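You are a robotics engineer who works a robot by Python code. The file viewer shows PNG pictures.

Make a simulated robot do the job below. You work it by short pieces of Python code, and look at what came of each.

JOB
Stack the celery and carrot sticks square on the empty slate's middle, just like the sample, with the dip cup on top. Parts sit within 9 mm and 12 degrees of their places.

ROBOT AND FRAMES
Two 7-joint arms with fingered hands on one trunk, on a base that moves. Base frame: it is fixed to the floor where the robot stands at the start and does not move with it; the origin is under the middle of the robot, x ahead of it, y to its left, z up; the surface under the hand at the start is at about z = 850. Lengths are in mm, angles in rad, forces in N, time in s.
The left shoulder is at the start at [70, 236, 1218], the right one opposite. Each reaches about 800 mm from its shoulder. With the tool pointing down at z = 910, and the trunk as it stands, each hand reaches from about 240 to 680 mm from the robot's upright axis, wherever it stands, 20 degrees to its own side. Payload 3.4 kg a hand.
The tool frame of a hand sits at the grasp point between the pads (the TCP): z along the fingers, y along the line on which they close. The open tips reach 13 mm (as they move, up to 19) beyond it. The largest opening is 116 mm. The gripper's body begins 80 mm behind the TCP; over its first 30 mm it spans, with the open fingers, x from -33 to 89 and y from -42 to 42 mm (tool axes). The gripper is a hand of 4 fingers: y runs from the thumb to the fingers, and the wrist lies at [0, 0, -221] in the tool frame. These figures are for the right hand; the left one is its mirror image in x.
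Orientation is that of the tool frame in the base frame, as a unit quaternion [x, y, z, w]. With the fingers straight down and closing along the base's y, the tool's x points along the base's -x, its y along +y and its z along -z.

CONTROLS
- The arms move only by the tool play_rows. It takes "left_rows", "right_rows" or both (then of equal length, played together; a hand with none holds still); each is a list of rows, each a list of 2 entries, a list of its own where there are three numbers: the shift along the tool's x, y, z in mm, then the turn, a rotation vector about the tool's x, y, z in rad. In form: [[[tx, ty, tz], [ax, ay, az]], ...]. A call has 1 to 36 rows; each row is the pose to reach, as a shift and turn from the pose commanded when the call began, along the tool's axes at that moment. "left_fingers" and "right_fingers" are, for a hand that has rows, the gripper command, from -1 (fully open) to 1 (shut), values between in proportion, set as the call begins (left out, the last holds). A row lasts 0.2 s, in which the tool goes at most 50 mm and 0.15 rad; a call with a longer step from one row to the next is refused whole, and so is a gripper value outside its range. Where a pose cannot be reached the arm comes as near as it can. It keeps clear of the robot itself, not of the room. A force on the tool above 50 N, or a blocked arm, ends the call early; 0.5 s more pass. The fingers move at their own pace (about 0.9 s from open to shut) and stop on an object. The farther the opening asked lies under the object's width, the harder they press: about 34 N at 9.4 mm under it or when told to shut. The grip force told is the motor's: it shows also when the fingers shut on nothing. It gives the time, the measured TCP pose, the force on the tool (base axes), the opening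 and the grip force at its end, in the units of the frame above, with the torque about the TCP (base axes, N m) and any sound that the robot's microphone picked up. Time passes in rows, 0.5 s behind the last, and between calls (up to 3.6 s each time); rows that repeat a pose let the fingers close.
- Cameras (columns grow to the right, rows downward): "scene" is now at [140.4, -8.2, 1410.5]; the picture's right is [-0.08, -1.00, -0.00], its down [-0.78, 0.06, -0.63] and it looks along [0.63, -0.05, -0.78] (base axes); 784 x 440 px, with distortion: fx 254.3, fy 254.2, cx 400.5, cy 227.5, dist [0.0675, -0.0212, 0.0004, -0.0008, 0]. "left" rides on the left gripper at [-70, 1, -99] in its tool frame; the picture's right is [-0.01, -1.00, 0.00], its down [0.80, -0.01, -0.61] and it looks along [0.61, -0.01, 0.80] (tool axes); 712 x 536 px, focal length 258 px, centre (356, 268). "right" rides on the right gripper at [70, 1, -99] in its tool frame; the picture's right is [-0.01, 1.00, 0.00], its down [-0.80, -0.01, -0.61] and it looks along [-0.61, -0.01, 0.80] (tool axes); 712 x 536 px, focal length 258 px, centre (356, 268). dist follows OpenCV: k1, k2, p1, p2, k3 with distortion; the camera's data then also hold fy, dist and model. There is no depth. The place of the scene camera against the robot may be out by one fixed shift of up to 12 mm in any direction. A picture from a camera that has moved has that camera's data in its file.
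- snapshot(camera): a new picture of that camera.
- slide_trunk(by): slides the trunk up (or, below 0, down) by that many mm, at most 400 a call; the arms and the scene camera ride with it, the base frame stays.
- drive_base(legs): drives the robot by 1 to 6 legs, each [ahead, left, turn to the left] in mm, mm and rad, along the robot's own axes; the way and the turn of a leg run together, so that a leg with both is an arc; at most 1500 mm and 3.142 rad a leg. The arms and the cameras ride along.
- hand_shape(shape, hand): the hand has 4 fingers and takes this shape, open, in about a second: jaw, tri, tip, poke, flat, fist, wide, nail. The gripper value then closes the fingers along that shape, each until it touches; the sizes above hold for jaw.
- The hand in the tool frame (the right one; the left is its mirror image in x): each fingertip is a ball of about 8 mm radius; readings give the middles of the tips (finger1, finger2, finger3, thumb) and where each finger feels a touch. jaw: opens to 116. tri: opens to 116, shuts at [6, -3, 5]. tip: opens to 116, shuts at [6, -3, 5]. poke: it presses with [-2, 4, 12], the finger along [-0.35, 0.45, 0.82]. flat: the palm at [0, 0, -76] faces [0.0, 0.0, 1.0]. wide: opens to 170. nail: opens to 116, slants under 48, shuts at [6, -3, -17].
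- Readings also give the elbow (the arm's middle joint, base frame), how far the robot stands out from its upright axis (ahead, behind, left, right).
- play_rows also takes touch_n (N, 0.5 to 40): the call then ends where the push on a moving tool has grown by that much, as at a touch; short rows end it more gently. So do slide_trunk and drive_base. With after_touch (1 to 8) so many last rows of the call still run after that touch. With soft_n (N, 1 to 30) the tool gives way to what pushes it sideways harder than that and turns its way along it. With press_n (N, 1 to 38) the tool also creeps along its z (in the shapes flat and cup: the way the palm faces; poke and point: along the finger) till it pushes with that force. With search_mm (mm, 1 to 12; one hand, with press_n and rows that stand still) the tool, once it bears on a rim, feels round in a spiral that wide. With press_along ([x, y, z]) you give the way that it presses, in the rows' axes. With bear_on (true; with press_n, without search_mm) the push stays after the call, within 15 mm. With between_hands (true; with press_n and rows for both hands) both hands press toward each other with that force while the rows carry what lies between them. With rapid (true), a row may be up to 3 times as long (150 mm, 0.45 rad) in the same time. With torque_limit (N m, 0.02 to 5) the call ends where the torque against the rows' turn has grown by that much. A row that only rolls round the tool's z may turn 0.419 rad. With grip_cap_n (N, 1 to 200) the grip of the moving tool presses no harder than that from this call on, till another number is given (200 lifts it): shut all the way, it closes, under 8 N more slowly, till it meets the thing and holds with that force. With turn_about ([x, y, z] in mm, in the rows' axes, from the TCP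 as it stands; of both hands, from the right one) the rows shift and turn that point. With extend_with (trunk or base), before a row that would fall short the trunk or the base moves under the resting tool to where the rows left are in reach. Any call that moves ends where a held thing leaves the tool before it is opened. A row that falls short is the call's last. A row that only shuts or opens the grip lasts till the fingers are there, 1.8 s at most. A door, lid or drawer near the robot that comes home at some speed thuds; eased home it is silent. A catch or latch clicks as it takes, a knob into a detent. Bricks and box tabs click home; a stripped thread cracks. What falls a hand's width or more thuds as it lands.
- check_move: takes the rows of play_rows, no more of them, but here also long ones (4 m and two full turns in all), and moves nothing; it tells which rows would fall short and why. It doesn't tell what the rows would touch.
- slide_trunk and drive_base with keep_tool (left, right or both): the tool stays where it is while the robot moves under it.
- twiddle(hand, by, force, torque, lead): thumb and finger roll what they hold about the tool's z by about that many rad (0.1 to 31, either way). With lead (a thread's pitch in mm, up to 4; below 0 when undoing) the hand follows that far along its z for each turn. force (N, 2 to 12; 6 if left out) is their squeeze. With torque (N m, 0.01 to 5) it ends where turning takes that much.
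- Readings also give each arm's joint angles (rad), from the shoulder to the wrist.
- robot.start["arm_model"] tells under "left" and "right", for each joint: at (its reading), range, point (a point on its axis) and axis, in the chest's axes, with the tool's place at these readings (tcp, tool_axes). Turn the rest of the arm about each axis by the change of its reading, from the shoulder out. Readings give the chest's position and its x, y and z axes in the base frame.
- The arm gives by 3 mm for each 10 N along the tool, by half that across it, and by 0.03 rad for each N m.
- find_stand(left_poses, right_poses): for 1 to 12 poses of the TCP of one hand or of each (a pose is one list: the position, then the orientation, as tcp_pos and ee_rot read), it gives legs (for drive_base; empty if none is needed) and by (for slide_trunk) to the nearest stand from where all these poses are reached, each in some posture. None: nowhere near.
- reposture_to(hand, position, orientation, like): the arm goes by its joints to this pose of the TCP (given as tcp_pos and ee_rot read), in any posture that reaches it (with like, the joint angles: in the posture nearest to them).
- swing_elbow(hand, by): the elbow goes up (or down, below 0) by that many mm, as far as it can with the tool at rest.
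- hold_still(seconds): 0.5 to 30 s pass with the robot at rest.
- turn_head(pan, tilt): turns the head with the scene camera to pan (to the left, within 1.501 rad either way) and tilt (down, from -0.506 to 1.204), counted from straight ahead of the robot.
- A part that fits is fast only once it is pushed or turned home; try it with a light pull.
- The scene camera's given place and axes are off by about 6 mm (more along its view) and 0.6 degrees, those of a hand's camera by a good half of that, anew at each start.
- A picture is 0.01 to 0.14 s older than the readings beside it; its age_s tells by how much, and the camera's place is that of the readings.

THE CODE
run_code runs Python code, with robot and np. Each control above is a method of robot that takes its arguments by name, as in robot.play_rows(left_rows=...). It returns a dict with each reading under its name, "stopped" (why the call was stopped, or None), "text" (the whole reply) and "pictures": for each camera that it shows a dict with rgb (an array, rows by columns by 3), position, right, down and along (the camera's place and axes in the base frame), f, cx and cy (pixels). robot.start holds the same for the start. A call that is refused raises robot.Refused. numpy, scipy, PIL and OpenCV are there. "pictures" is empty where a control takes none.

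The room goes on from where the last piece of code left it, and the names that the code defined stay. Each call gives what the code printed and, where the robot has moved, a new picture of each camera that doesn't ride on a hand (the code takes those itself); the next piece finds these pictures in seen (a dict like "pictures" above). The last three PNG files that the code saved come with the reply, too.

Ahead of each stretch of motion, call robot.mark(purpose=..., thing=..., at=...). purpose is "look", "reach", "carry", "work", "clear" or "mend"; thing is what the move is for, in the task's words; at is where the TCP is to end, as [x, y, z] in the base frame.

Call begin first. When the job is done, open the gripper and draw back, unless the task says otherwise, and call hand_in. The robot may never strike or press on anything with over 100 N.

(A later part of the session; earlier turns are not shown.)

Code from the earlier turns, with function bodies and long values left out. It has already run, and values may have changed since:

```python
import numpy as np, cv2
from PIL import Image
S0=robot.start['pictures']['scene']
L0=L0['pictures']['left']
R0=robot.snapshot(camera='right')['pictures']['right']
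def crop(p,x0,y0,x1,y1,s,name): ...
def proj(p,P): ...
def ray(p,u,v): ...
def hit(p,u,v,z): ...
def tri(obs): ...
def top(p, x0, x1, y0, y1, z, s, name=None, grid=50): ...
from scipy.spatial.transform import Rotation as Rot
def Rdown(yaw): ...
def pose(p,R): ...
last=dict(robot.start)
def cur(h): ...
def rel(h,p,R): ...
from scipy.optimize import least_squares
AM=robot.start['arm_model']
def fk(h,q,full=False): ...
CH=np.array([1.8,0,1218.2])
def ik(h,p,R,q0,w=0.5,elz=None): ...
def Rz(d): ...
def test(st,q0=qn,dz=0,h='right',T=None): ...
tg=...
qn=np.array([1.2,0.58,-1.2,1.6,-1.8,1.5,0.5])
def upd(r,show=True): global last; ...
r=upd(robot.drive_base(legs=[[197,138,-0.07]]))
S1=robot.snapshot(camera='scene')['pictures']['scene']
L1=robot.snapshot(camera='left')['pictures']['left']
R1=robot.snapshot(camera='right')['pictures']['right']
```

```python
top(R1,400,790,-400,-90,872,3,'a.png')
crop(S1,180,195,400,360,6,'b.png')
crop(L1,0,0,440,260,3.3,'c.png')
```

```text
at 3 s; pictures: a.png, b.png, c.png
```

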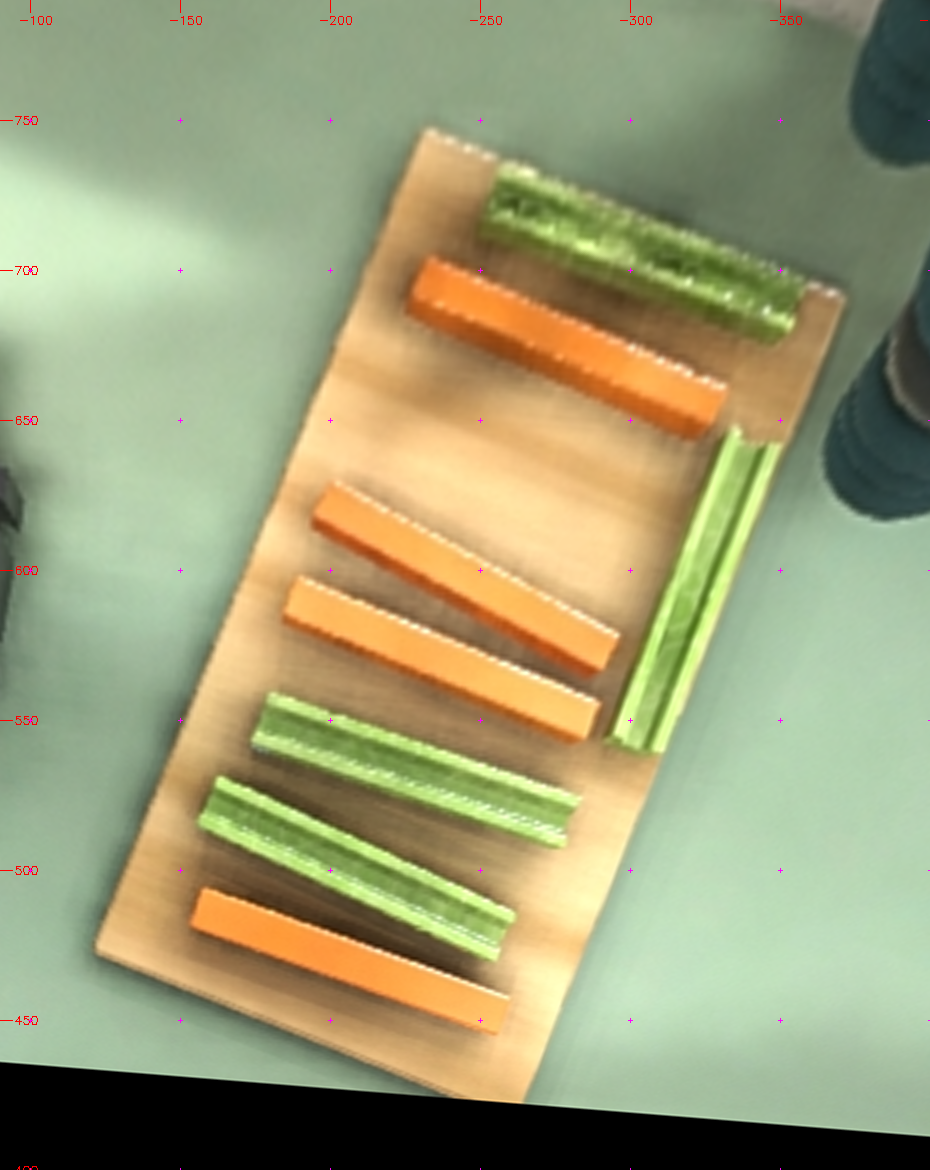

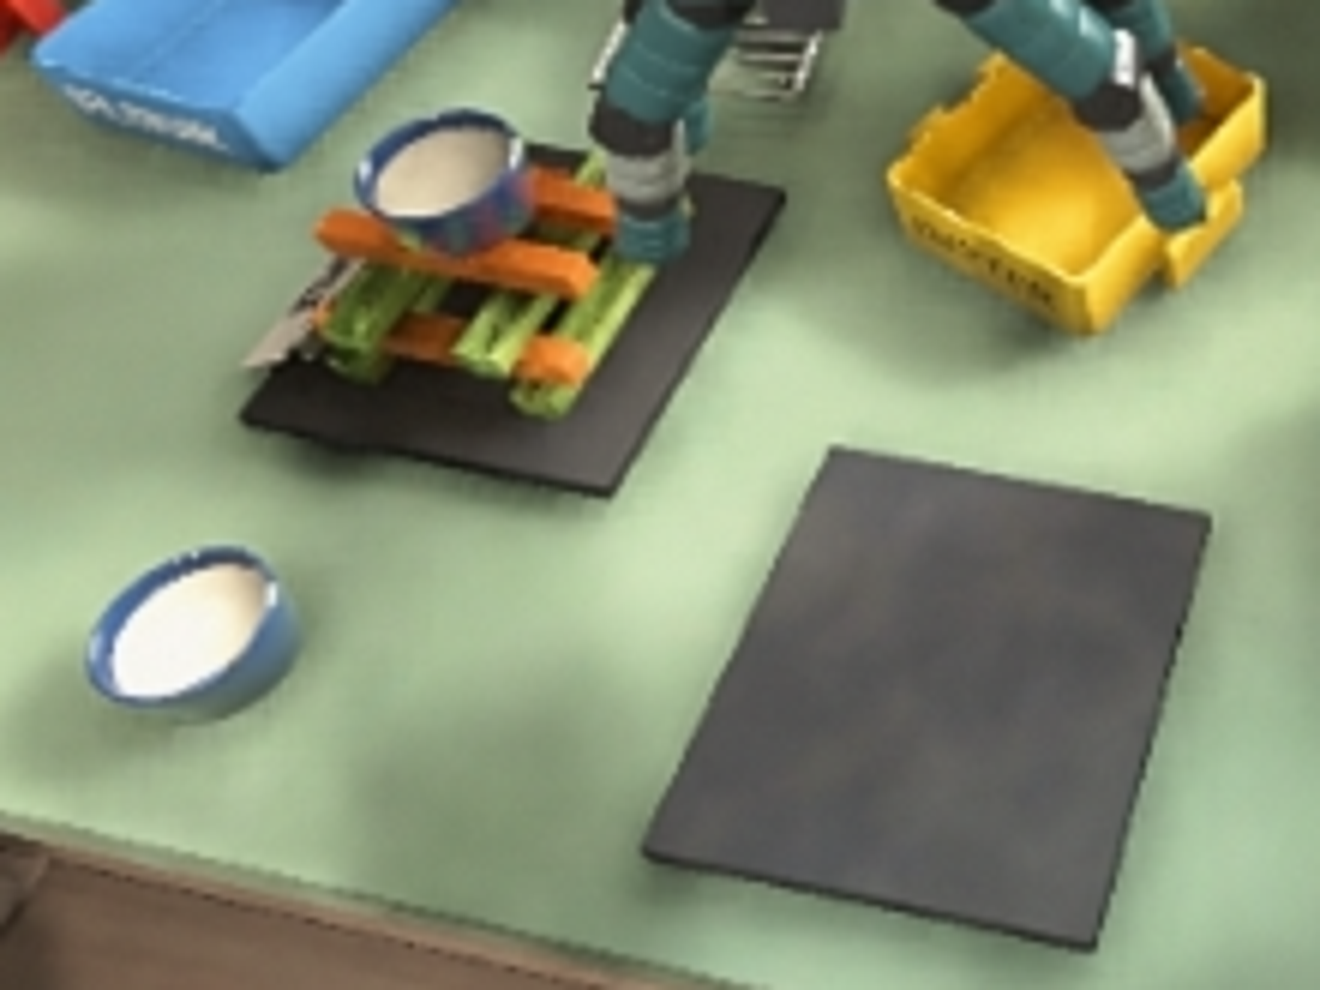

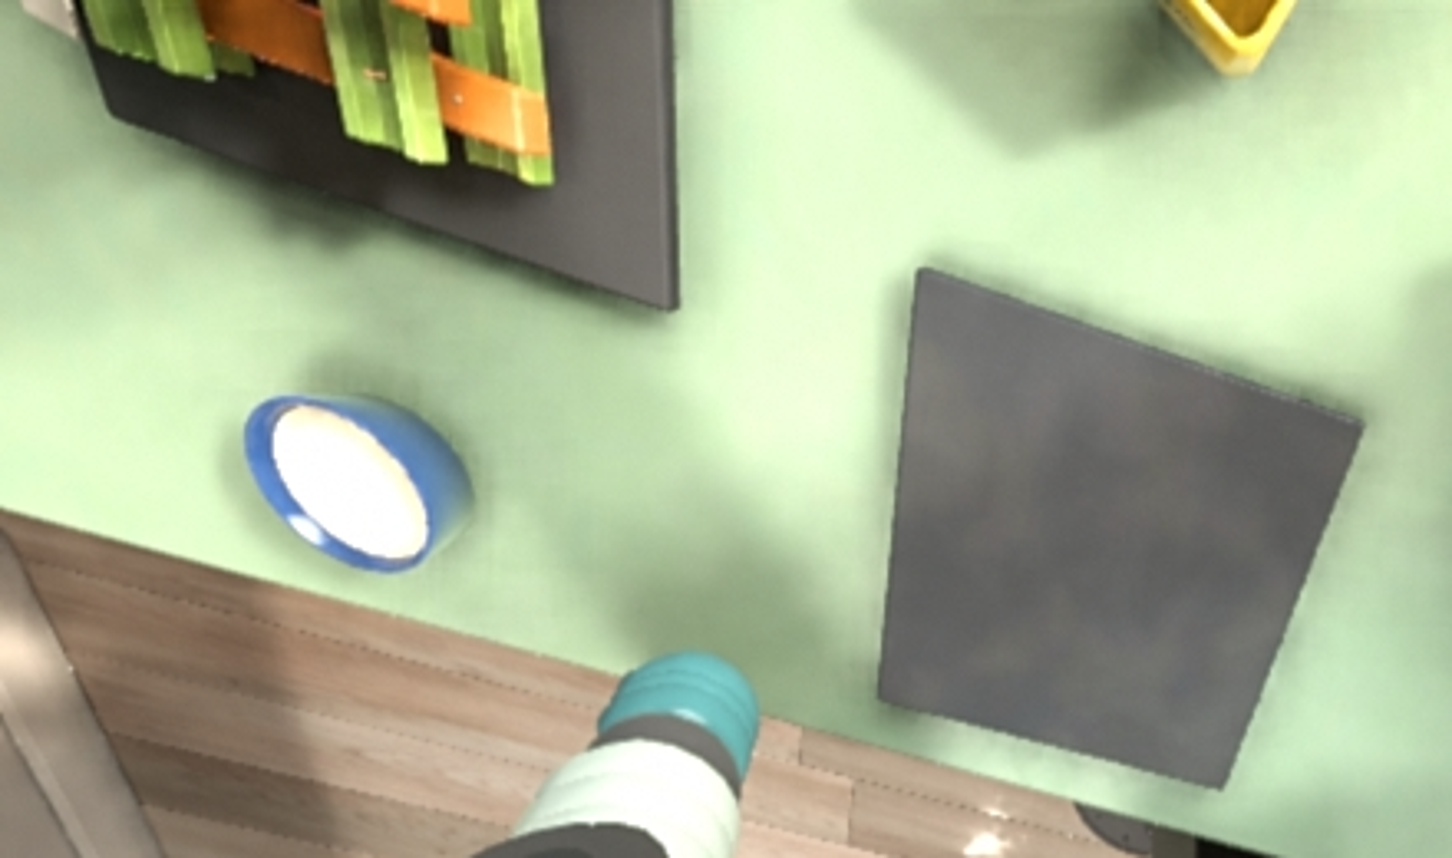

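```python
def yaw_of(R): return np.degrees(np.arctan2(R[1,0],R[0,0]))%360
def curve(p0,pts,blend):
    # polyline with quadratic-bezier rounded corners -> dense points
    P=[np.array(p0,float)]+[np.array(p,float) for p in pts]
    out=[P[0]]
    for i in range(1,len(P)-1):
        a,b,c=P[i-1],P[i],P[i+1]
        la,lc=np.linalg.norm(b-a),np.linalg.norm(c-b)
        bl=blend[i-1] if hasattr(blend,'__len__') else blend
        ra=min(bl,la*(0.5 if i>1 else 0.9)); rc=min(bl,lc*(0.5 if i<len(P)-2 else 0.9))
        s=b+(a-b)/la*ra; e=b+(c-b)/lc*rc
        for t in np.linspace(0,1,30)[1:]: out.append(out[-1]*0+ (out[-1] if False else 0))if False else None
        st=out[-1].copy()
        for t in np.linspace(0,1,30)[1:]: out.append(st+(s-st)*t)
        for t in np.linspace(0,1,30)[1:]: out.append((1-t)**2*s+2*t*(1-t)*b+t*t*e)
    st=out[-1].copy()
    for t in np.linspace(0,1,30)[1:]: out.append(st+(P[-1]-st)*t)
    return np.array(out)
def plan(h,pts,R1_,blend=40,v=44,w=0.135,turn=(0,1),acc=16,n=None,v0=8,v1=8):
    p0,R0_=cur(h)
    C=curve(p0,pts,blend); s=np.r_[0,np.cumsum(np.linalg.norm(np.diff(C,axis=0),axis=1))]
    L=max(s[-1],1e-6); ss=np.linspace(0,L,600); C=np.stack([np.interp(ss,s,C[:,k]) for k in range(3)],1)
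    rv=Rot.from_matrix(R0_.T@R1_).as_rotvec()
    a,b=turn
    if a>1 or b>1 or b<=0: a=a/L; b=1+b/L if b<=0 else b/L   # mm from the start / before the end
    fr=np.clip((ss/L-a)/(b-a),0,1)
    ds=np.maximum(np.diff(ss),np.diff(fr)*np.linalg.norm(rv)*v/w); e=np.r_[0,np.cumsum(ds)]
    vel=np.minimum(v,np.minimum(np.sqrt(v0**2+2*acc*e),np.sqrt(v1**2+2*acc*(e[-1]-e))))
    T=np.r_[0,np.cumsum(ds/(0.5*(vel[1:]+vel[:-1])))]
    N=n or max(1,int(np.ceil(T[-1])))
    rows=[];way=[]
    for t in np.arange(1,N+1)/N*T[-1]:
        p=np.array([np.interp(t,T,C[:,k]) for k in range(3)]); f=np.interp(t,T,fr)
        rows.append([list(map(float,R0_.T@(p-p0))),list(map(float,rv*f))]); way.append(p)
    return rows,np.array(way)
def snap(c): return robot.snapshot(camera=c)['pictures'][c]
rows,way=plan('left',[[690,370,1055]],Rdown(296))
print(len(rows)); print(robot.check_move(left_rows=rows)['text'])
```

```text
18
every row is in reach
left fingertips at the last pose, as now bent (base frame): [[621.0, 360.0, 1050.0], [637.0, 325.0, 1050.0], [756.0, 383.0, 1050.0], [739.0, 417.0, 1050.0]]
at 3 s; pictures: scene
```

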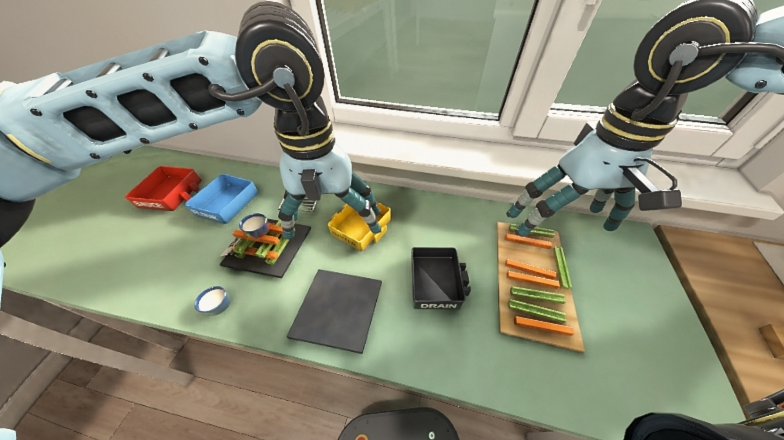

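```python
rows,way=plan('left',[[730,400,1035]],Rdown(320))
c=robot.check_move(left_rows=rows)['text']; print(len(rows),c)
if c.startswith('every'):
    robot.mark(purpose='look',thing='sample stack',at=[730,400,1035])
    r=upd(robot.play_rows(left_rows=rows))
    L2=snap('left'); S2=snap('scene'); Image.fromarray(L2['rgb']).save('L.png')
    c=proj(L2,[785,398,885]); crop(L2,int(c[0]-130),int(c[1]-110),int(c[0]+130),int(c[1]+110),5,'a.png')
```

```text
21 every row is in reach
left fingertips at the last pose, as now bent (base frame): [[671.0, 363.0, 1030.0], [700.0, 339.0, 1030.0], [785.0, 440.0, 1030.0], [756.0, 464.0, 1030.0]]
t 8.1 stopped None
  left [728.8, 401.6, 1034.6] yaw 320.1 z [-0.004 -0.001 -1.   ] F [-0.8, -0.7, -0.4] w 115.7 g 0.2 q [ 1.69  1.02 -1.6   1.62 -1.5   1.64  1.55]
  right [554.7, -165.2, 1114.0] yaw 176.0 z [-0.002  0.002 -1.   ] F [-0.4, 0.0, -1.3] w 115.7 g 0.0 q [-0.16  2.21  0.38  2.16 -0.94  1.36  2.27]
at 8 s; pictures: scene, L.png, a.png
```

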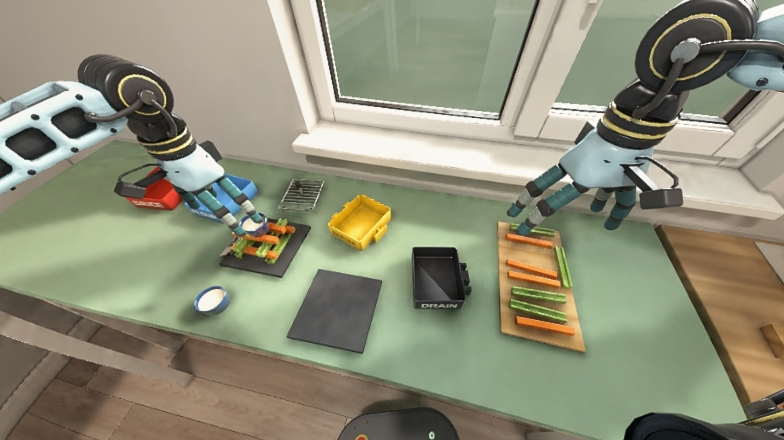

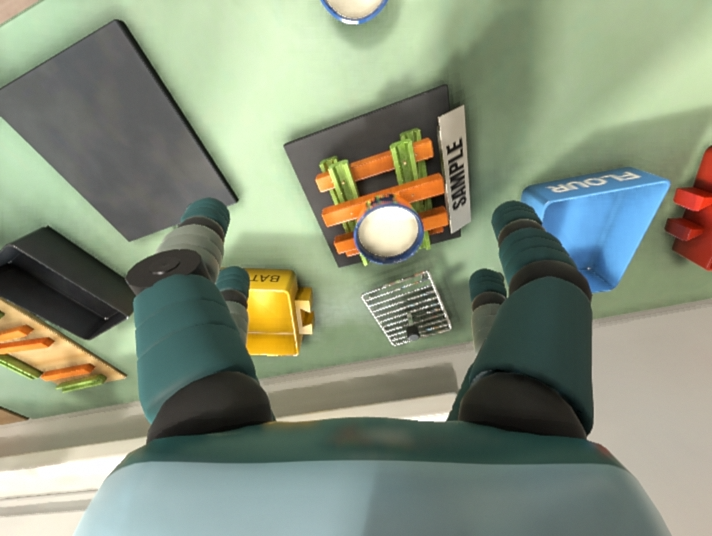

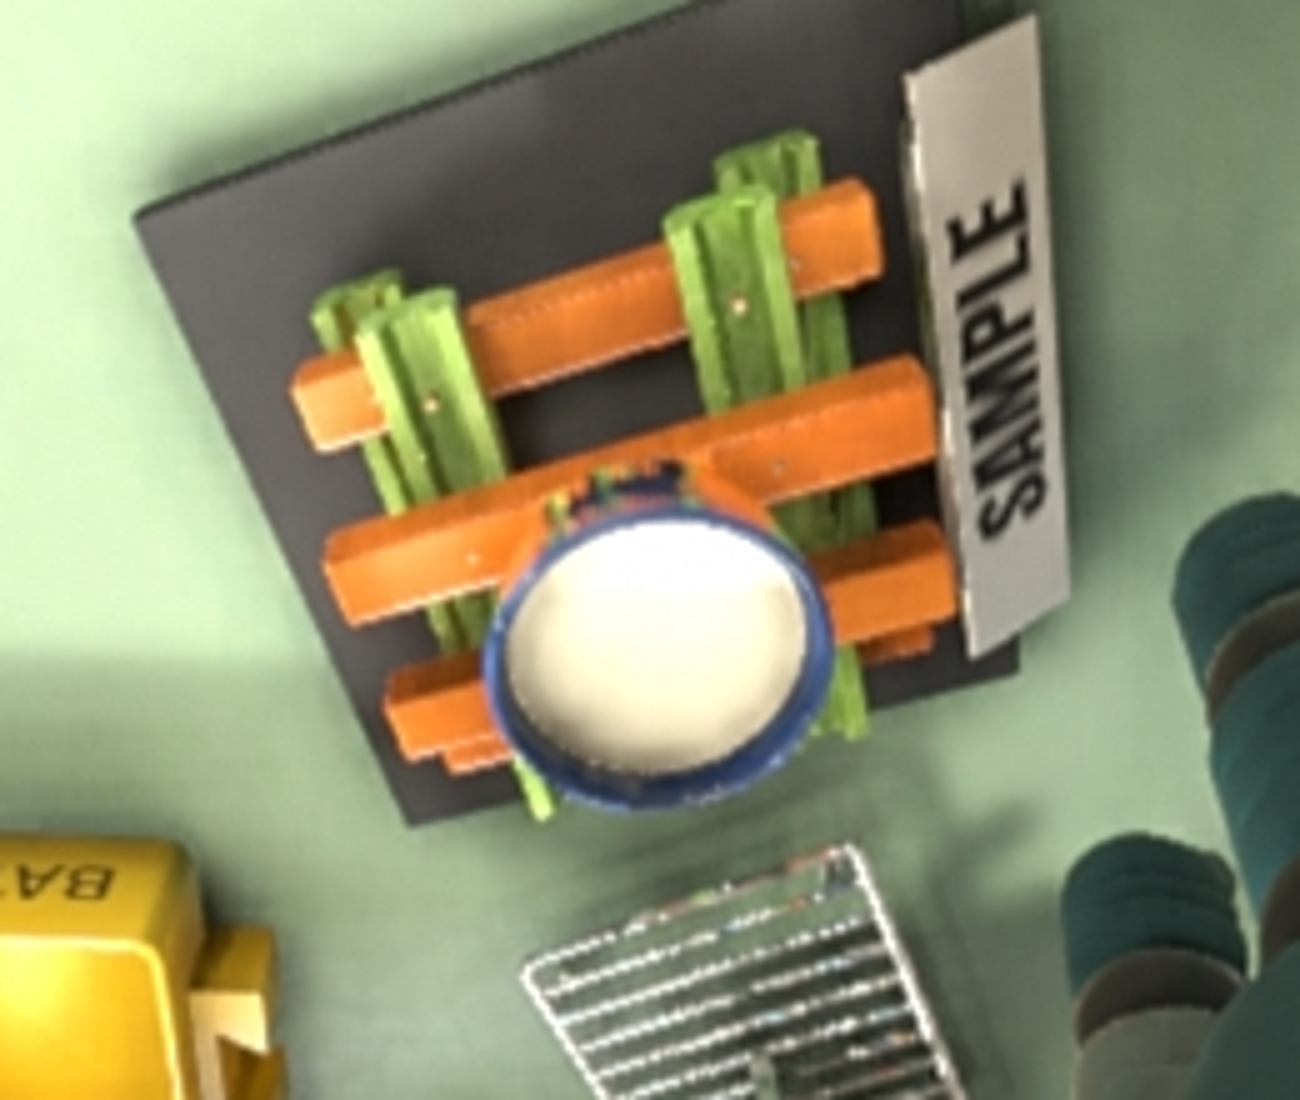

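```python
from scipy.ndimage import map_coordinates, gaussian_filter
for n,p in dict(L0=L0,L1=L1,L2=L2).items(): p['cam']='left';p['n']=n
for n,p in dict(R0=R0,R1=R1).items(): p['cam']='right';p['n']=n
for n,p in dict(S0=S0,S1=S1,S2=S2).items(): p['cam']='scene';p['n']=n
cal={'left':np.zeros(6),'right':np.zeros(6),'scene':np.zeros(6)}
def cc(p,c=None):
    c=cal[p['cam']] if c is None else c
    M=np.stack([p['right'],p['down'],p['along']],1); U,_,Vt=np.linalg.svd(M); M=U@Vt
    q=dict(p); q['position']=p['position']+M@c[:3]; M=M@Rot.from_rotvec(c[3:]).as_matrix()
    q['right'],q['down'],q['along']=M.T; return q
def snap(c):
    p=robot.snapshot(camera=c)['pictures'][c]; p['cam']=c; return p
print('slate')
print(tri([(L1,278.8,81.5),(L2,237.5,201),(R1,649.5,208.5),(S1,180+832/6,195+447/6)]))
print(tri([(L1,412.7,128.5),(L2,129.5,240.5),(S1,180+1212/6,195+516/6)]))
print(tri([(L1,370.9,238.5),(S1,180+1097/6,195+943/6),(R1,675,32.5)]))
print(tri([(L1,266.4,211.5),(L2,118,19.5),(S1,180+643/6,195+850/6)]))
print('sample slate')
x0,y0=int(c[0]-130),int(c[1]-110); print(x0,y0)
print(tri([(L1,672/3.3,307/3.3),(L2,x0+135/5,y0+219/5),(S1,180+610/6,195+488/6)]))
print(tri([(L2,x0+411/5,y0+827/5),(S1,180+785/6,195+190/6)]))
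print(tri([(L1,110/3.3,114/3.3),(L2,447,85.5),(S1,180+240/6,195+413/6)]))
print(hit(L2,x0+1018/5,y0+673/5,856))
print('board')
for a in [[(R1,394,53),(R0,459,213),(L1,563,230),(L0,539,76),(S1,499.5,332)],[(R0,363,177),(L1,641,256),(L0,641,135),(S1,584,349.5)],[(R1,328,271),(R0,377,336),(S1,498,222)],[(R1,234,250),(R0,306,319)]]: print(tri(a))
```

```text
slate
(array([680.89353436, 264.45001183, 855.38339696]), [array([-3.1, -2.7]), array([-0.3,  3.1]), array([ 1.1, -0.5]), array([0.5, 1.8])])
(array([625.66339537, 115.9956108 , 857.7182748 ]), [array([-1.6, -1.1]), array([-0.4,  2.5]), array([0.1, 1.4])])
(array([479.55501909, 167.65404405, 860.88556725]), [array([-0.3, -0.5]), array([0.8, 1. ]), array([1.4, 1.3])])
(array([532.54150169, 319.03798715, 858.15828235]), [array([-3. , -1.1]), array([-0.5,  6. ]), array([-0. ,  2.1])])
sample slate
257 102
(array([675.35158641, 350.16235222, 856.66218747]), [array([-3.8, -2.2]), array([-0.9,  3.7]), array([-0. ,  1.9])])
(array([824.5463142 , 293.89321794, 855.96773075]), [array([0.4, 1.6]), array([-0.2,  0.8])])
(array([732.56555786, 497.87757739, 859.53817232]), [array([-7.3, -3.2]), array([-2.4,  4.7]), array([-0.2,  2. ])])
[880.86958791 443.5281076  856.        ]
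board
(array([ 474.26067548, -118.61704735,  855.8298991 ]), [array([0.8, 3.5]), array([0.7, 1.6]), array([-2.3, -0.5]), array([-0.9,  0.3]), array([3.3, 1.8])])
(array([ 419.87514631, -264.14947059,  857.93245788]), [array([0.7, 3. ]), array([-0.6, -0.7]), array([-0.9, -0.6]), array([2.9, 2.5])])
(array([ 764.7795711 , -232.35044048,  851.71124934]), [array([1. , 1.3]), array([-0.2, -0.6]), array([0.6, 0.4])])
(array([ 699.08299112, -378.91928136,  860.49202822]), [array([-0.1,  0.1]), array([ 0.1, -0.1])])
at 8 s; pictures: none, as the robot has not moved
```

```python
def corners(o,z=None):
    cx,cy,yaw,a,b,zt=o; z=zt if z is None else z
    u=np.array([np.cos(np.radians(yaw)),np.sin(np.radians(yaw))]); v=np.array([-u[1],u[0]])
    return np.array([np.r_[np.array([cx,cy])+su*a/2*u+sv*b/2*v,z] for su,sv in [(1,1),(1,-1),(-1,-1),(-1,1)]]) # FL,FR,NR,NL
cobs=[('slate',0,[(L1,278.8,81.5),(L2,237.5,201),(R1,649.5,208.5),(S1,180+832/6,195+447/6),(R0,560+333/5,180+645/5)]),
('slate',1,[(L1,412.7,128.5),(L2,129.5,240.5),(S1,180+1212/6,195+516/6),(S0,170+691/4,120+398/4)]),
('slate',2,[(L1,370.9,238.5),(S1,180+1097/6,195+943/6),(R1,675,32.5),(L0,271,68),(R0,560+440/5,180+174/5)]),
('slate',3,[(L1,266.4,211.5),(L2,118,19.5),(S1,180+643/6,195+850/6),(S0,170+358/4,120+523/4)]),
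('samp',2,[(L1,672/3.3,307/3.3),(L2,x0+135/5,y0+219/5),(S1,180+610/6,195+488/6)]),
('samp',1,[(L2,x0+411/5,y0+827/5),(S1,180+785/6,195+190/6)]),
('samp',3,[(L1,110/3.3,114/3.3),(L2,447,85.5),(S1,180+240/6,195+413/6)]),
('samp',0,[(L2,x0+1018/5,y0+673/5)]),
('board',3,[(R1,394,53),(R0,459,213),(L1,563,230),(L0,539,76),(S1,499.5,332)]),
('board',2,[(R0,363,177),(L1,641,256),(L0,641,135),(S1,584,349.5)]),
('board',0,[(R1,328,271),(R0,377,336),(S1,498,222)]),('board',1,[(R1,234,250),(R0,306,319)])]
def unpack(x):
    C={'left':x[0:6],'right':x[6:12],'scene':x[12:18]}
    O={'slate':np.r_[x[18:21],x[21],x[21],x[22]],'samp':np.r_[x[23:26],x[21],x[21],x[22]],'board':x[26:32]}
    return C,O
def prior(C): return np.concatenate([C['left'][:3]/2.5,C['left'][3:]/0.005,C['right'][:3]/2.5,C['right'][3:]/0.005,C['scene'][:3]/6,C['scene'][3:]/0.009])
def f(x):
    C,O=unpack(x); r=[prior(C)]
    for o,i,obs in cobs:
        for p,u,v in obs: r.append((proj(cc(p,C[p['cam']]),corners(O[o])[i])-[u,v])/0.6)
    return np.concatenate(r)
x=np.r_[np.zeros(18),580,217,-20,160,857,780,398,-20,590,-248,-21,300,155,858]
s=least_squares(f,x,loss='soft_l1',x_scale='jac'); xb=s.x; C,O=unpack(xb)
np.set_printoptions(suppress=True,linewidth=160,precision=3)
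print(C,O)
for o,i,obs in cobs: print(o,i,[(p['n'],(proj(cc(p,C[p['cam']]),corners(O[o])[i])-[u,v]).round(1).tolist()) for p,u,v in obs])
```

```text
{'left': array([-3.571,  1.938,  0.778,  0.001, -0.003,  0.   ]), 'right': array([ 1.22 ,  1.13 ,  1.766,  0.003,  0.011, -0.001]), 'scene': array([-4.162,  3.034, -4.505, -0.002,  0.006, -0.003])} {'slate': array([576.911, 218.593, -20.033, 156.92 , 156.92 , 860.139]), 'samp': array([773.957, 394.828, -21.431, 156.92 , 156.92 , 860.139]), 'board': array([ 587.06 , -243.459,  -21.153,  305.901,  156.116,  857.616])}
slate 0 [('L1', [-0.3, -0.3]), ('L2', [-0.1, 0.6]), ('R1', [-0.1, -0.4]), ('S1', [0.2, -0.1]), ('R0', [-0.6, -0.2])]
slate 1 [('L1', [0.8, -0.5]), ('L2', [0.9, 0.4]), ('S1', [-0.4, -0.4]), ('S0', [-0.3, -0.9])]
slate 2 [('L1', [0.2, 0.2]), ('S1', [-0.5, -0.0]), ('R1', [0.0, -0.9]), ('L0', [-1.8, 0.9]), ('R0', [0.4, 1.1])]
slate 3 [('L1', [0.2, 0.1]), ('L2', [-0.4, -0.1]), ('S1', [0.4, 0.0]), ('S0', [-0.2, 0.3])]
samp 2 [('L1', [-0.5, 0.0]), ('L2', [0.3, -0.2]), ('S1', [-0.1, 0.1])]
samp 1 [('L2', [0.1, -0.2]), ('S1', [-0.0, -0.2])]
samp 3 [('L1', [0.7, -0.5]), ('L2', [-0.2, 0.1]), ('S1', [0.7, 0.5])]
samp 0 [('L2', [-0.1, -0.6])]
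board 3 [('R1', [0.3, 0.3]), ('R0', [-0.2, 1.2]), ('L1', [-0.3, 0.0]), ('L0', [1.1, -0.0]), ('S1', [1.4, -0.2])]
board 2 [('R0', [-0.7, -0.1]), ('L1', [0.1, 0.1]), ('L0', [-0.6, 0.6]), ('S1', [0.0, 1.6])]
board 0 [('R1', [0.2, 0.1]), ('R0', [-0.4, 0.1]), ('S1', [-0.9, 0.0])]
board 1 [('R1', [0.8, -0.2]), ('R0', [0.2, 0.1])]
at 8 s; pictures: none, as the robot has not moved
```

```python
cal={k:v.copy() for k,v in C.items()}
def fr(o):
    c=np.array([o[0],o[1],o[5]]); R=Rz(o[2]); return lambda P: c+np.asarray(P,float)@R.T
def ifr(o):
    c=np.array([o[0],o[1],o[5]]); R=Rz(o[2]); return lambda P: (np.asarray(P,float)-c)@R
W=fr(O['samp']); iW=ifr(O['samp'])
l2=lambda a,b:(L2,257+a/5,102+b/5)
l1=lambda a,b:(L1,a/3.3,b/3.3)
s1=lambda a,b:(S1,180+a/6,195+b/6)
# params: Lc,wc,hc,Lk,wk,hk,d1..d4, ou,ov
def mp(x,layer,side,end,edge,topf=1):
    Lc,wc,hc,Lk,wk,hk,d1,d2,d3,d4,ou,ov=x
    z=[0,hc,hc+hk,2*hc+hk,2*hc+2*hk]; d=[d1,d2,d3,d4][layer-1]; zz=z[layer] if topf else z[layer-1]
    if layer%2: P=[end*Lc/2,side*d+edge*wc/2,zz]
    else: P=[side*d+edge*wk/2,end*Lk/2,zz]
    return W(np.array(P)+[ou,ov,0])
so=[((1,-1,-1,-1),l2(312,315)),((1,-1,-1,1),l2(403,283)),((1,1,-1,-1),l2(714,165)),((1,1,-1,1),l2(817,140)),
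((2,-1,-1,-1),l2(291,390)),((2,-1,-1,1),l2(319,452)),((2,-1,1,-1),l2(877,205)),((2,-1,1,1),l2(883,276)),((2,1,-1,1),l2(452,773)),((2,1,1,1),l2(933,650)),
((3,-1,-1,-1),l2(355,337)),((3,-1,-1,1),l2(457,300)),((3,1,-1,-1),l2(664,222)),((3,1,-1,1),l2(776,197)),((3,-1,1,-1),l2(538,822)),((3,1,1,1),l2(868,737)),
((4,-1,-1,-1),l2(324,567)),((4,-1,-1,1),l2(353,626)),((4,-1,1,-1),l2(934,390)),((4,1,-1,-1),l2(385,708)),((4,1,-1,1),l2(410,761)),((4,1,1,-1),l2(951,550)),((4,1,1,1),l2(957,615)),
((4,-1,1,-1,0),l2(915,352)),((2,-1,1,-1,0),l2(862,177)),((4,1,1,-1,0),l2(935,520)),
((3,-1,-1,1),l1(345,135)),((3,-1,-1,-1),l1(440,162)),((1,-1,-1,-1),l1(548,183)),((2,-1,-1,-1),l1(535,153))]
def f(x): return np.concatenate([proj(cc(p),mp(x,*k))-[u,v] for k,(p,u,v) in so])
s=least_squares(f,[110,18,12,110,12,12,40,35,30,20,0,0],loss='soft_l1'); xs=s.x
print(dict(zip('Lc,wc,hc,Lk,wk,hk,d1,d2,d3,d4,ou,ov'.split(','),xs.round(1)))); print(f(xs).reshape(-1,2).round(1).tolist())
def overlay(p,segs,box,s,name,pts=()):
    im=np.array(crop(p,*box,s,name)); q=cc(p)
    for A,B,col in segs:
        a,b=(proj(q,np.array([A,B]))-box[:2])*s
        cv2.line(im,tuple(np.round(a*8-4).astype(int).tolist()),tuple(np.round(b*8-4).astype(int).tolist()),col,1,cv2.LINE_AA,3)
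    for P in pts:
        a=(proj(q,np.array(P))-box[:2])*s; cv2.drawMarker(im,tuple(np.round(a).astype(int).tolist()),(255,0,255),0,12,1)
    Image.fromarray(im).save(name); return im
def loop(P,col): return [(P[i],P[(i+1)%len(P)],col) for i in range(len(P))]
segs=loop(corners(O['samp']),(255,255,255))
for l,col in zip((1,2,3,4),[(255,0,0),(0,255,255),(255,0,255),(0,0,255)]):
    for sd in (-1,1): segs+=loop([mp(xs,l,sd,e,g) for e,g in [(1,1),(1,-1),(-1,-1),(-1,1)]],col)
overlay(L2,segs,(270,75,480,290),5,'a.png');overlay(S2,segs,(210,205,320,285),10,'b.png');overlay(R0,segs,(590,290,712,400),9,'c.png');
```

```text
{'Lc': np.float64(112.6), 'wc': np.float64(19.2), 'hc': np.float64(13.2), 'Lk': np.float64(110.7), 'wk': np.float64(13.3), 'hk': np.float64(14.5), 'd1': np.float64(40.1), 'd2': np.float64(40.5), 'd3': np.float64(27.9), 'd4': np.float64(16.1), 'ou': np.float64(1.8), 'ov': np.float64(-0.5)}
[[-0.7, -0.6], [-0.4, -0.6], [-0.1, 1.5], [0.3, -0.7], [-0.0, 0.1], [-0.3, 0.5], [-0.4, -1.8], [0.4, -0.7], [-0.0, 0.8], [0.5, -0.1], [-0.3, -0.6], [-0.1, -0.1], [-0.3, 1.5], [0.1, -1.2], [-0.0, 0.1], [0.8, 0.2], [-0.1, -0.2], [-0.6, 0.2], [-0.3, -1.6], [0.1, -0.0], [-0.3, -0.1], [0.3, 0.1], [0.6, -0.4], [-0.8, 0.7], [-1.0, 0.5], [-0.7, -0.4], [2.9, -1.5], [-1.4, -0.8], [-0.7, -0.2], [-0.6, -1.7]]
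at 8 s; pictures: a.png, b.png, c.png
```

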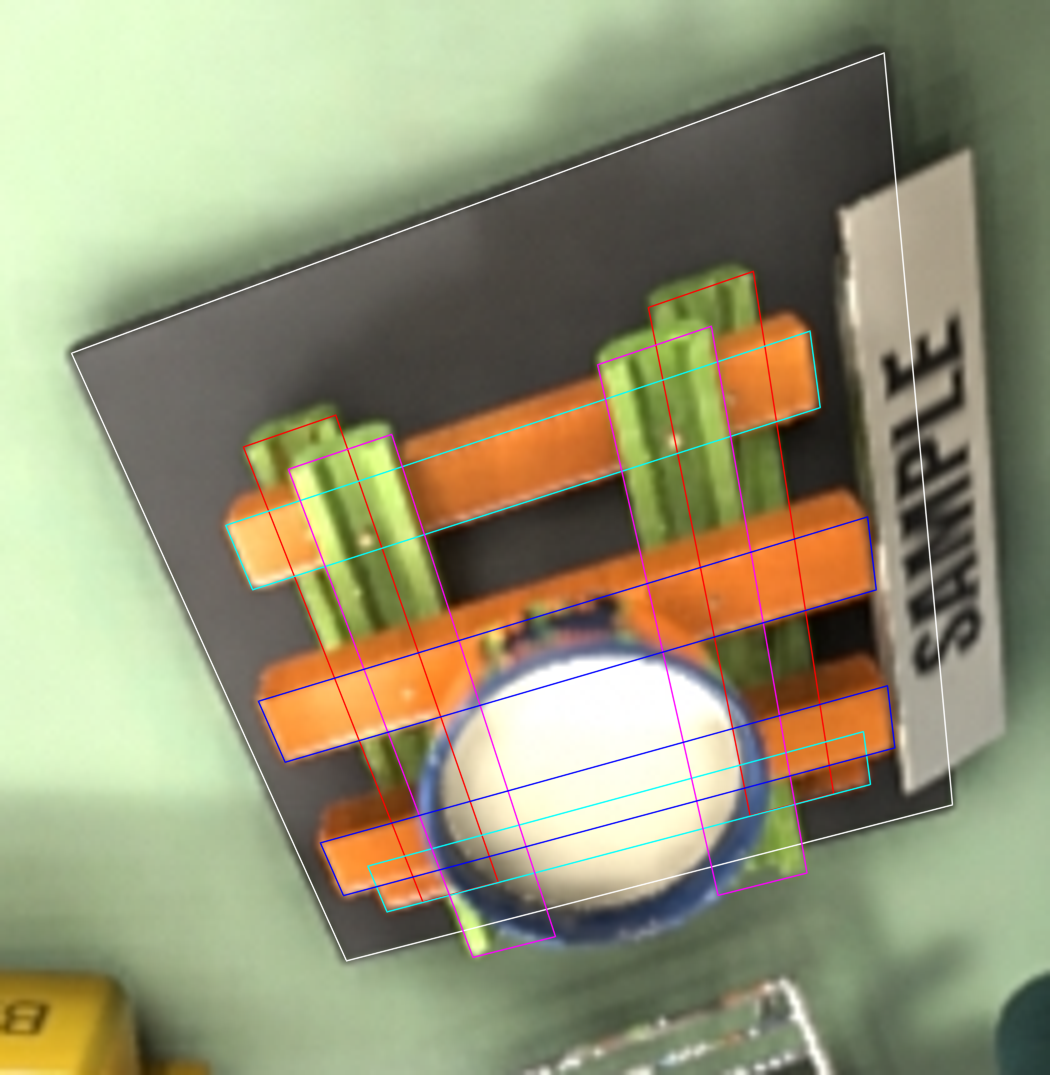

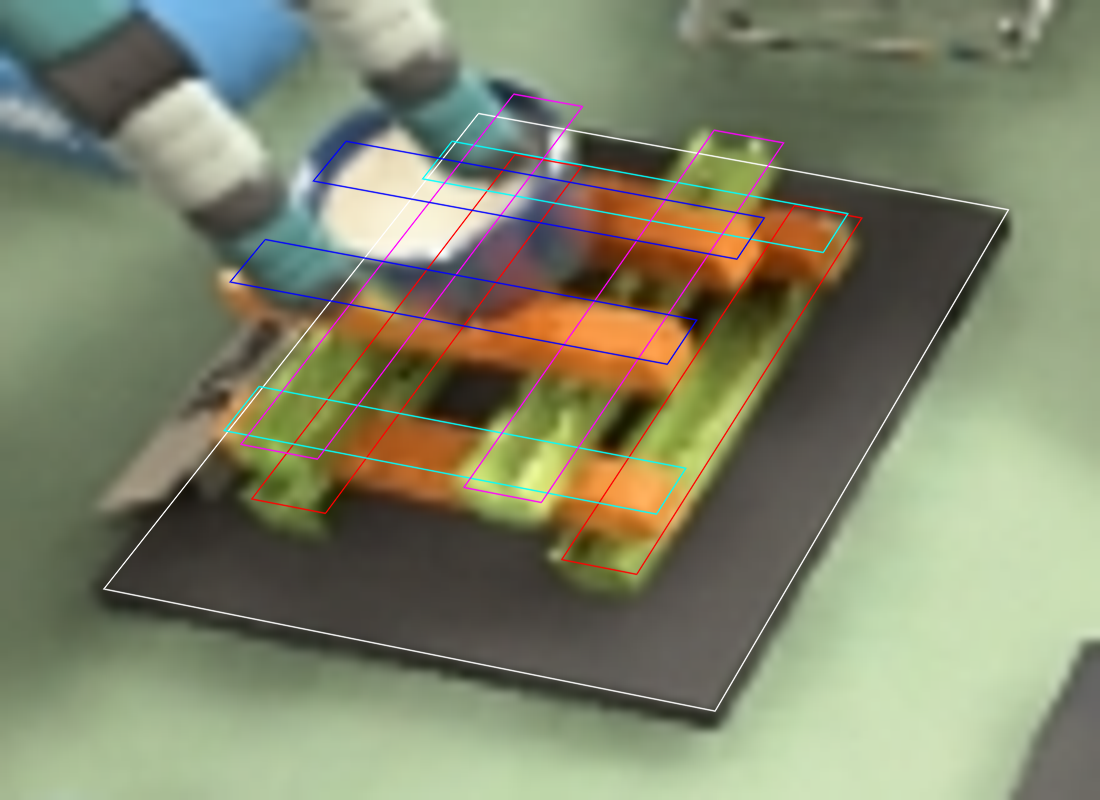

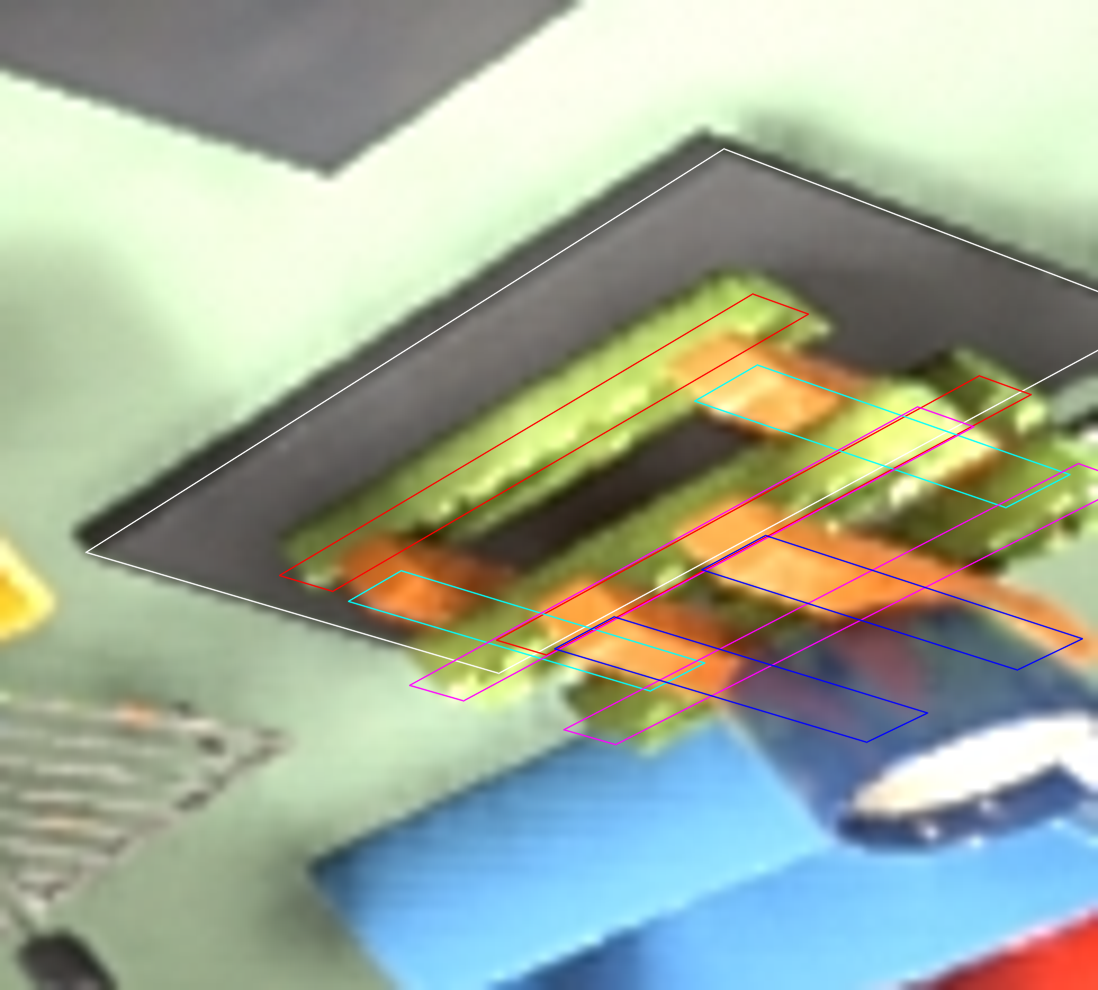

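```python
print('sill corner',tri([(cc(S2),292,146),(cc(R1),624,400)]),tri([(cc(S2),292,146),(cc(R0),598,440)]))
def stick_segs(s,col=(0,0,255)):
    o=[s['c'][0],s['c'][1],s['a'],s['L'],s['w'],s['z']]; return loop(corners(o),col)
ZB=O['board'][5]
top(cc(R1),400,790,-400,-90,ZB+13.5,3,'a.png')
def chest():
    A=np.array(last['chest axes']).T; return np.array(last['chest position']),A
def ikw(h,p,R,q0):
    c,A=chest(); return ik(h,A.T@(np.array(p)-c)+CH,A.T@R,np.array(q0))
def fkw(h,q):
    c,A=chest(); P,R,pts=fk(h,q,True); return c+A@P,A@R,[c+A@p for p in pts]
q1,e,el,mg=ikw('right',[690,-290,985],Rdown(248),[1.25,1.0,-1.25,1.2,-1.78,1.6,0.5]); print(q1,e,el,mg)
q0=np.array(last['right_joint angles'])
for t in np.linspace(0,1,11):
    P,R,pts=fkw('right',q0+(q1-q0)*t); print(round(t,1),P.round(),R[:,2].round(2),'u',round(P[0]*.934-P[1]*.358),'elbow',pts[3].round())
```

```text
sill corner (array([1033.161,  327.603,  973.307]), [array([ 0. , -0.2]), array([-0. , -0.4])]) (array([1035.681,  330.1  ,  968.176]), [array([-0.2,  0.9]), array([-0.2,  1.1])])
[ 1.282  1.077 -1.205  1.455 -1.718  1.664  0.659] 0.0005602291270252851 [ 218.905 -463.452 1185.368] 0.3434759162406915
0.0 [ 553. -165. 1115.] [ 0.  0. -1.] u 576 elbow [ 296. -323. 1382.]
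0.1 [ 568. -215. 1124.] [ 0.07  0.03 -1.  ] u 607 elbow [ 271. -341. 1359.]
0.2 [ 575. -259. 1123.] [ 0.13  0.06 -0.99] u 630 elbow [ 254. -356. 1330.]
0.3 [ 580. -295. 1111.] [ 0.16  0.1  -0.98] u 647 elbow [ 246. -368. 1299.]
0.4 [ 585. -319. 1091.] [ 0.17  0.13 -0.98] u 661 elbow [ 246. -376. 1267.]
0.5 [ 594. -331. 1065.] [ 0.17  0.17 -0.97] u 674 elbow [ 256. -381. 1237.]
0.6 [ 607. -333. 1038.] [ 0.14  0.19 -0.97] u 686 elbow [ 274. -381. 1212.]
0.7 [ 624. -326. 1014.] [ 0.11  0.19 -0.98] u 700 elbow [ 299. -377. 1192.]
0.8 [ 644. -314.  996.] [ 0.07  0.16 -0.98] u 714 elbow [ 328. -370. 1180.]
0.9 [ 667. -301.  986.] [ 0.03  0.1  -0.99] u 730 elbow [ 359. -359. 1177.]
1.0 [ 690. -290.  985.] [-0.  0. -1.] u 748 elbow [ 391. -345. 1182.]
at 8 s; pictures: a.png
```

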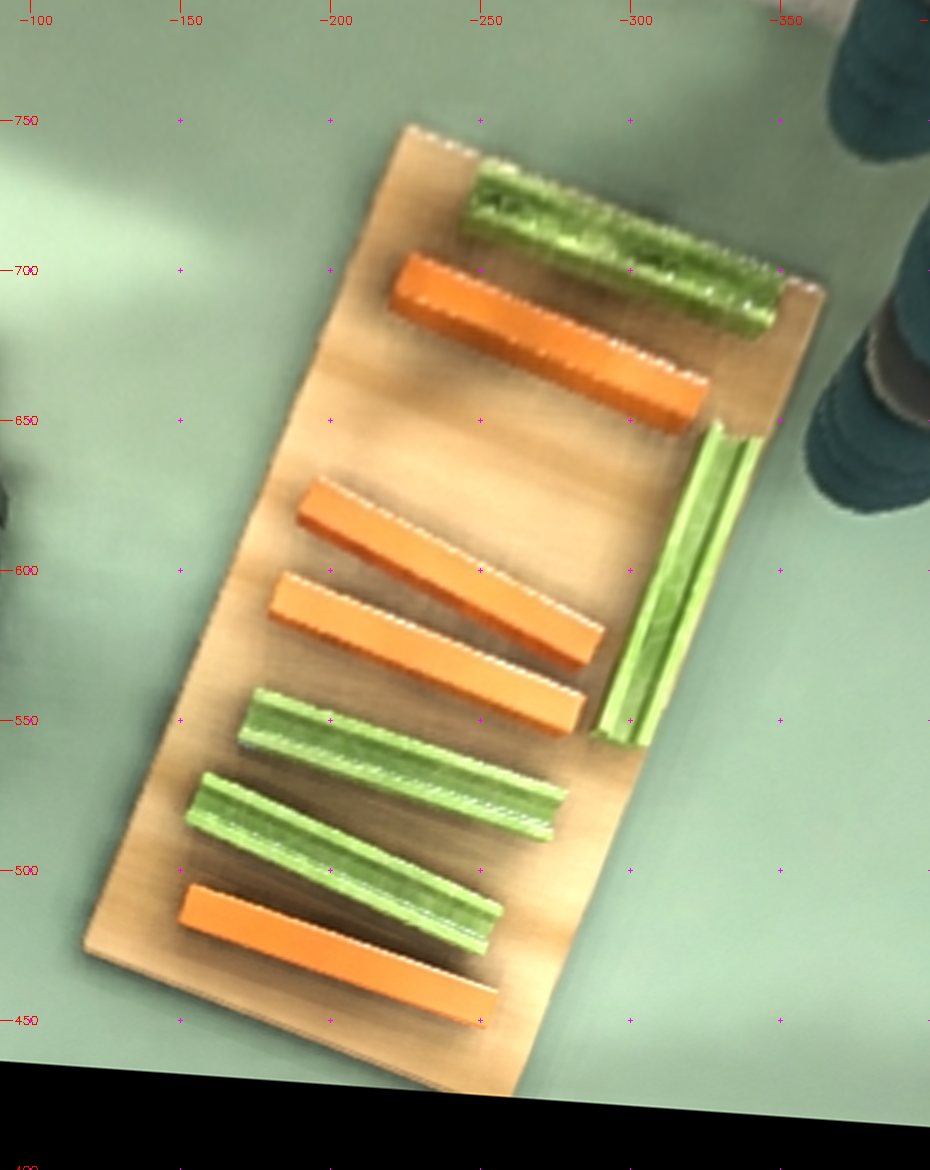

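```python
H=[600,-316,965]
q1,e,el,mg=ikw('right',H,Rdown(339),[1.15,1.3,-1.3,1.7,-1.7,1.4,-0.93]); print(q1,e,el,mg)
ok=True
for t in np.linspace(0,1,11):
    P,R,pts=fkw('right',q0+(q1-q0)*t); u=P[0]*.934-P[1]*.358; print(round(t,1),P.round(),R[:,2].round(2),'u',round(u),'elbow',pts[3].round())
    ok&=(u<730 and P[2]>945)
if ok:
    robot.mark(purpose='reach',thing='celery stick',at=H)
    r=upd(robot.reposture_to(hand='right',position=H,orientation=pose(H,Rdown(339))[3:],like=list(map(float,q1))))
    R2=snap('right'); R2['n']='R2'; Image.fromarray(R2['rgb']).save('R.png'); top(cc(R2),400,790,-400,-90,ZB+13.5,3,'a.png')
    print(r['text'])
```

```text
[ 1.199  1.435 -1.258  1.81  -1.631  1.528 -0.906] 0.0002669814023699044 [ 132.076 -502.557 1203.829] 0.47909645545943746
0.0 [ 553. -165. 1115.] [ 0.  0. -1.] u 576 elbow [ 296. -323. 1382.]
0.1 [ 560. -208. 1117.] [ 0.05  0.01 -1.  ] u 598 elbow [ 273. -336. 1367.]
0.2 [ 561. -247. 1113.] [ 0.08  0.02 -1.  ] u 613 elbow [ 255. -348. 1347.]
0.3 [ 560. -278. 1102.] [ 0.1   0.03 -0.99] u 623 elbow [ 242. -358. 1325.]
0.4 [ 559. -302. 1086.] [ 0.11  0.05 -0.99] u 630 elbow [ 235. -367. 1302.]
0.5 [ 560. -317. 1065.] [ 0.11  0.07 -0.99] u 636 elbow [ 233. -373. 1278.]
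0.6 [ 563. -325. 1042.] [ 0.1   0.08 -0.99] u 642 elbow [ 238. -378. 1255.]
0.7 [ 569. -327. 1019.] [ 0.08  0.09 -0.99] u 648 elbow [ 248. -381. 1236.]
0.8 [ 577. -325.  997.] [ 0.05  0.08 -1.  ] u 655 elbow [ 263. -381. 1219.]
0.9 [ 588. -320.  979.] [ 0.03  0.05 -1.  ] u 664 elbow [ 281. -380. 1208.]
1.0 [ 600. -316.  965.] [ 0.  0. -1.] u 674 elbow [ 302. -378. 1201.]
t 11.7 stopped None
  left [728.4, 400.8, 1035.0] yaw 320.1 z [-0.004 -0.001 -1.   ] F [-0.4, -0.1, 0.0] w 115.7 g 0.0 q [ 1.68  1.02 -1.6   1.62 -1.51  1.63  1.56]
  right [600.6, -317.7, 964.6] yaw 339.0 z [-0.008  0.001 -1.   ] F [0.7, 1.0, -0.4] w 115.7 g 0.1 q [ 1.09  1.43 -1.15  1.81 -1.64  1.53 -0.91]
time_s: 11.7
left_tcp_pos: [728.4, 400.8, 1035.0]
left_ee_rot: [0.94, -0.341, -0.002, 0.001]
left_wrist_force: [-0.4, -0.1, 0.0]
left_wrist_torque: [0.0, -0.04, -0.02]
left_grip_width: 115.7
left_gripper_force: 0.0
left_shape: jaw
left_fingertips: [[-18.3, 67.0, 4.3], [19.6, 65.9, 5.2], [18.8, -65.6, 4.6], [-18.6, -66.6, 4.8]]
left_joint angles: [1.682, 1.018, -1.6, 1.625, -1.506, 1.634, 1.555]
left_elbow: [473.7, 568.2, 1238.0]
right_tcp_pos: [600.6, -317.7, 964.6]
right_ee_rot: [0.983, -0.182, -0.004, 0.0]
right_wrist_force: [0.7, 1.0, -0.4]
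right_wrist_torque: [0.01, 0.0, 0.01]
right_grip_width: 115.7
right_gripper_force: 0.1
right_shape: jaw
right_fingertips: [[18.6, 66.0, 4.6], [-19.4, 65.9, 4.8], [-18.5, -66.3, 4.5], [18.3, -65.7, 4.6]]
right_joint angles: [1.094, 1.433, -1.154, 1.813, -1.644, 1.534, -0.908]
right_elbow: [298.5, -375.1, 1201.6]
trunk travel left (down, up): [-725.0, 215.0]
robot x, y, heading: [208.3, 134.0, -0.071]
stands out: [570.0, 263.0, 518.0, 565.0]
chest position: [206.9, 133.0, 1220.5]
chest axes: [[0.9975, -0.0711, -0.0025], [0.0711, 0.9975, 0.0004], [0.0024, -0.0006, 1.0]]
head pan, tilt: [-0.084, 0.888]
at 12 s; pictures: scene, R.png, a.png
```

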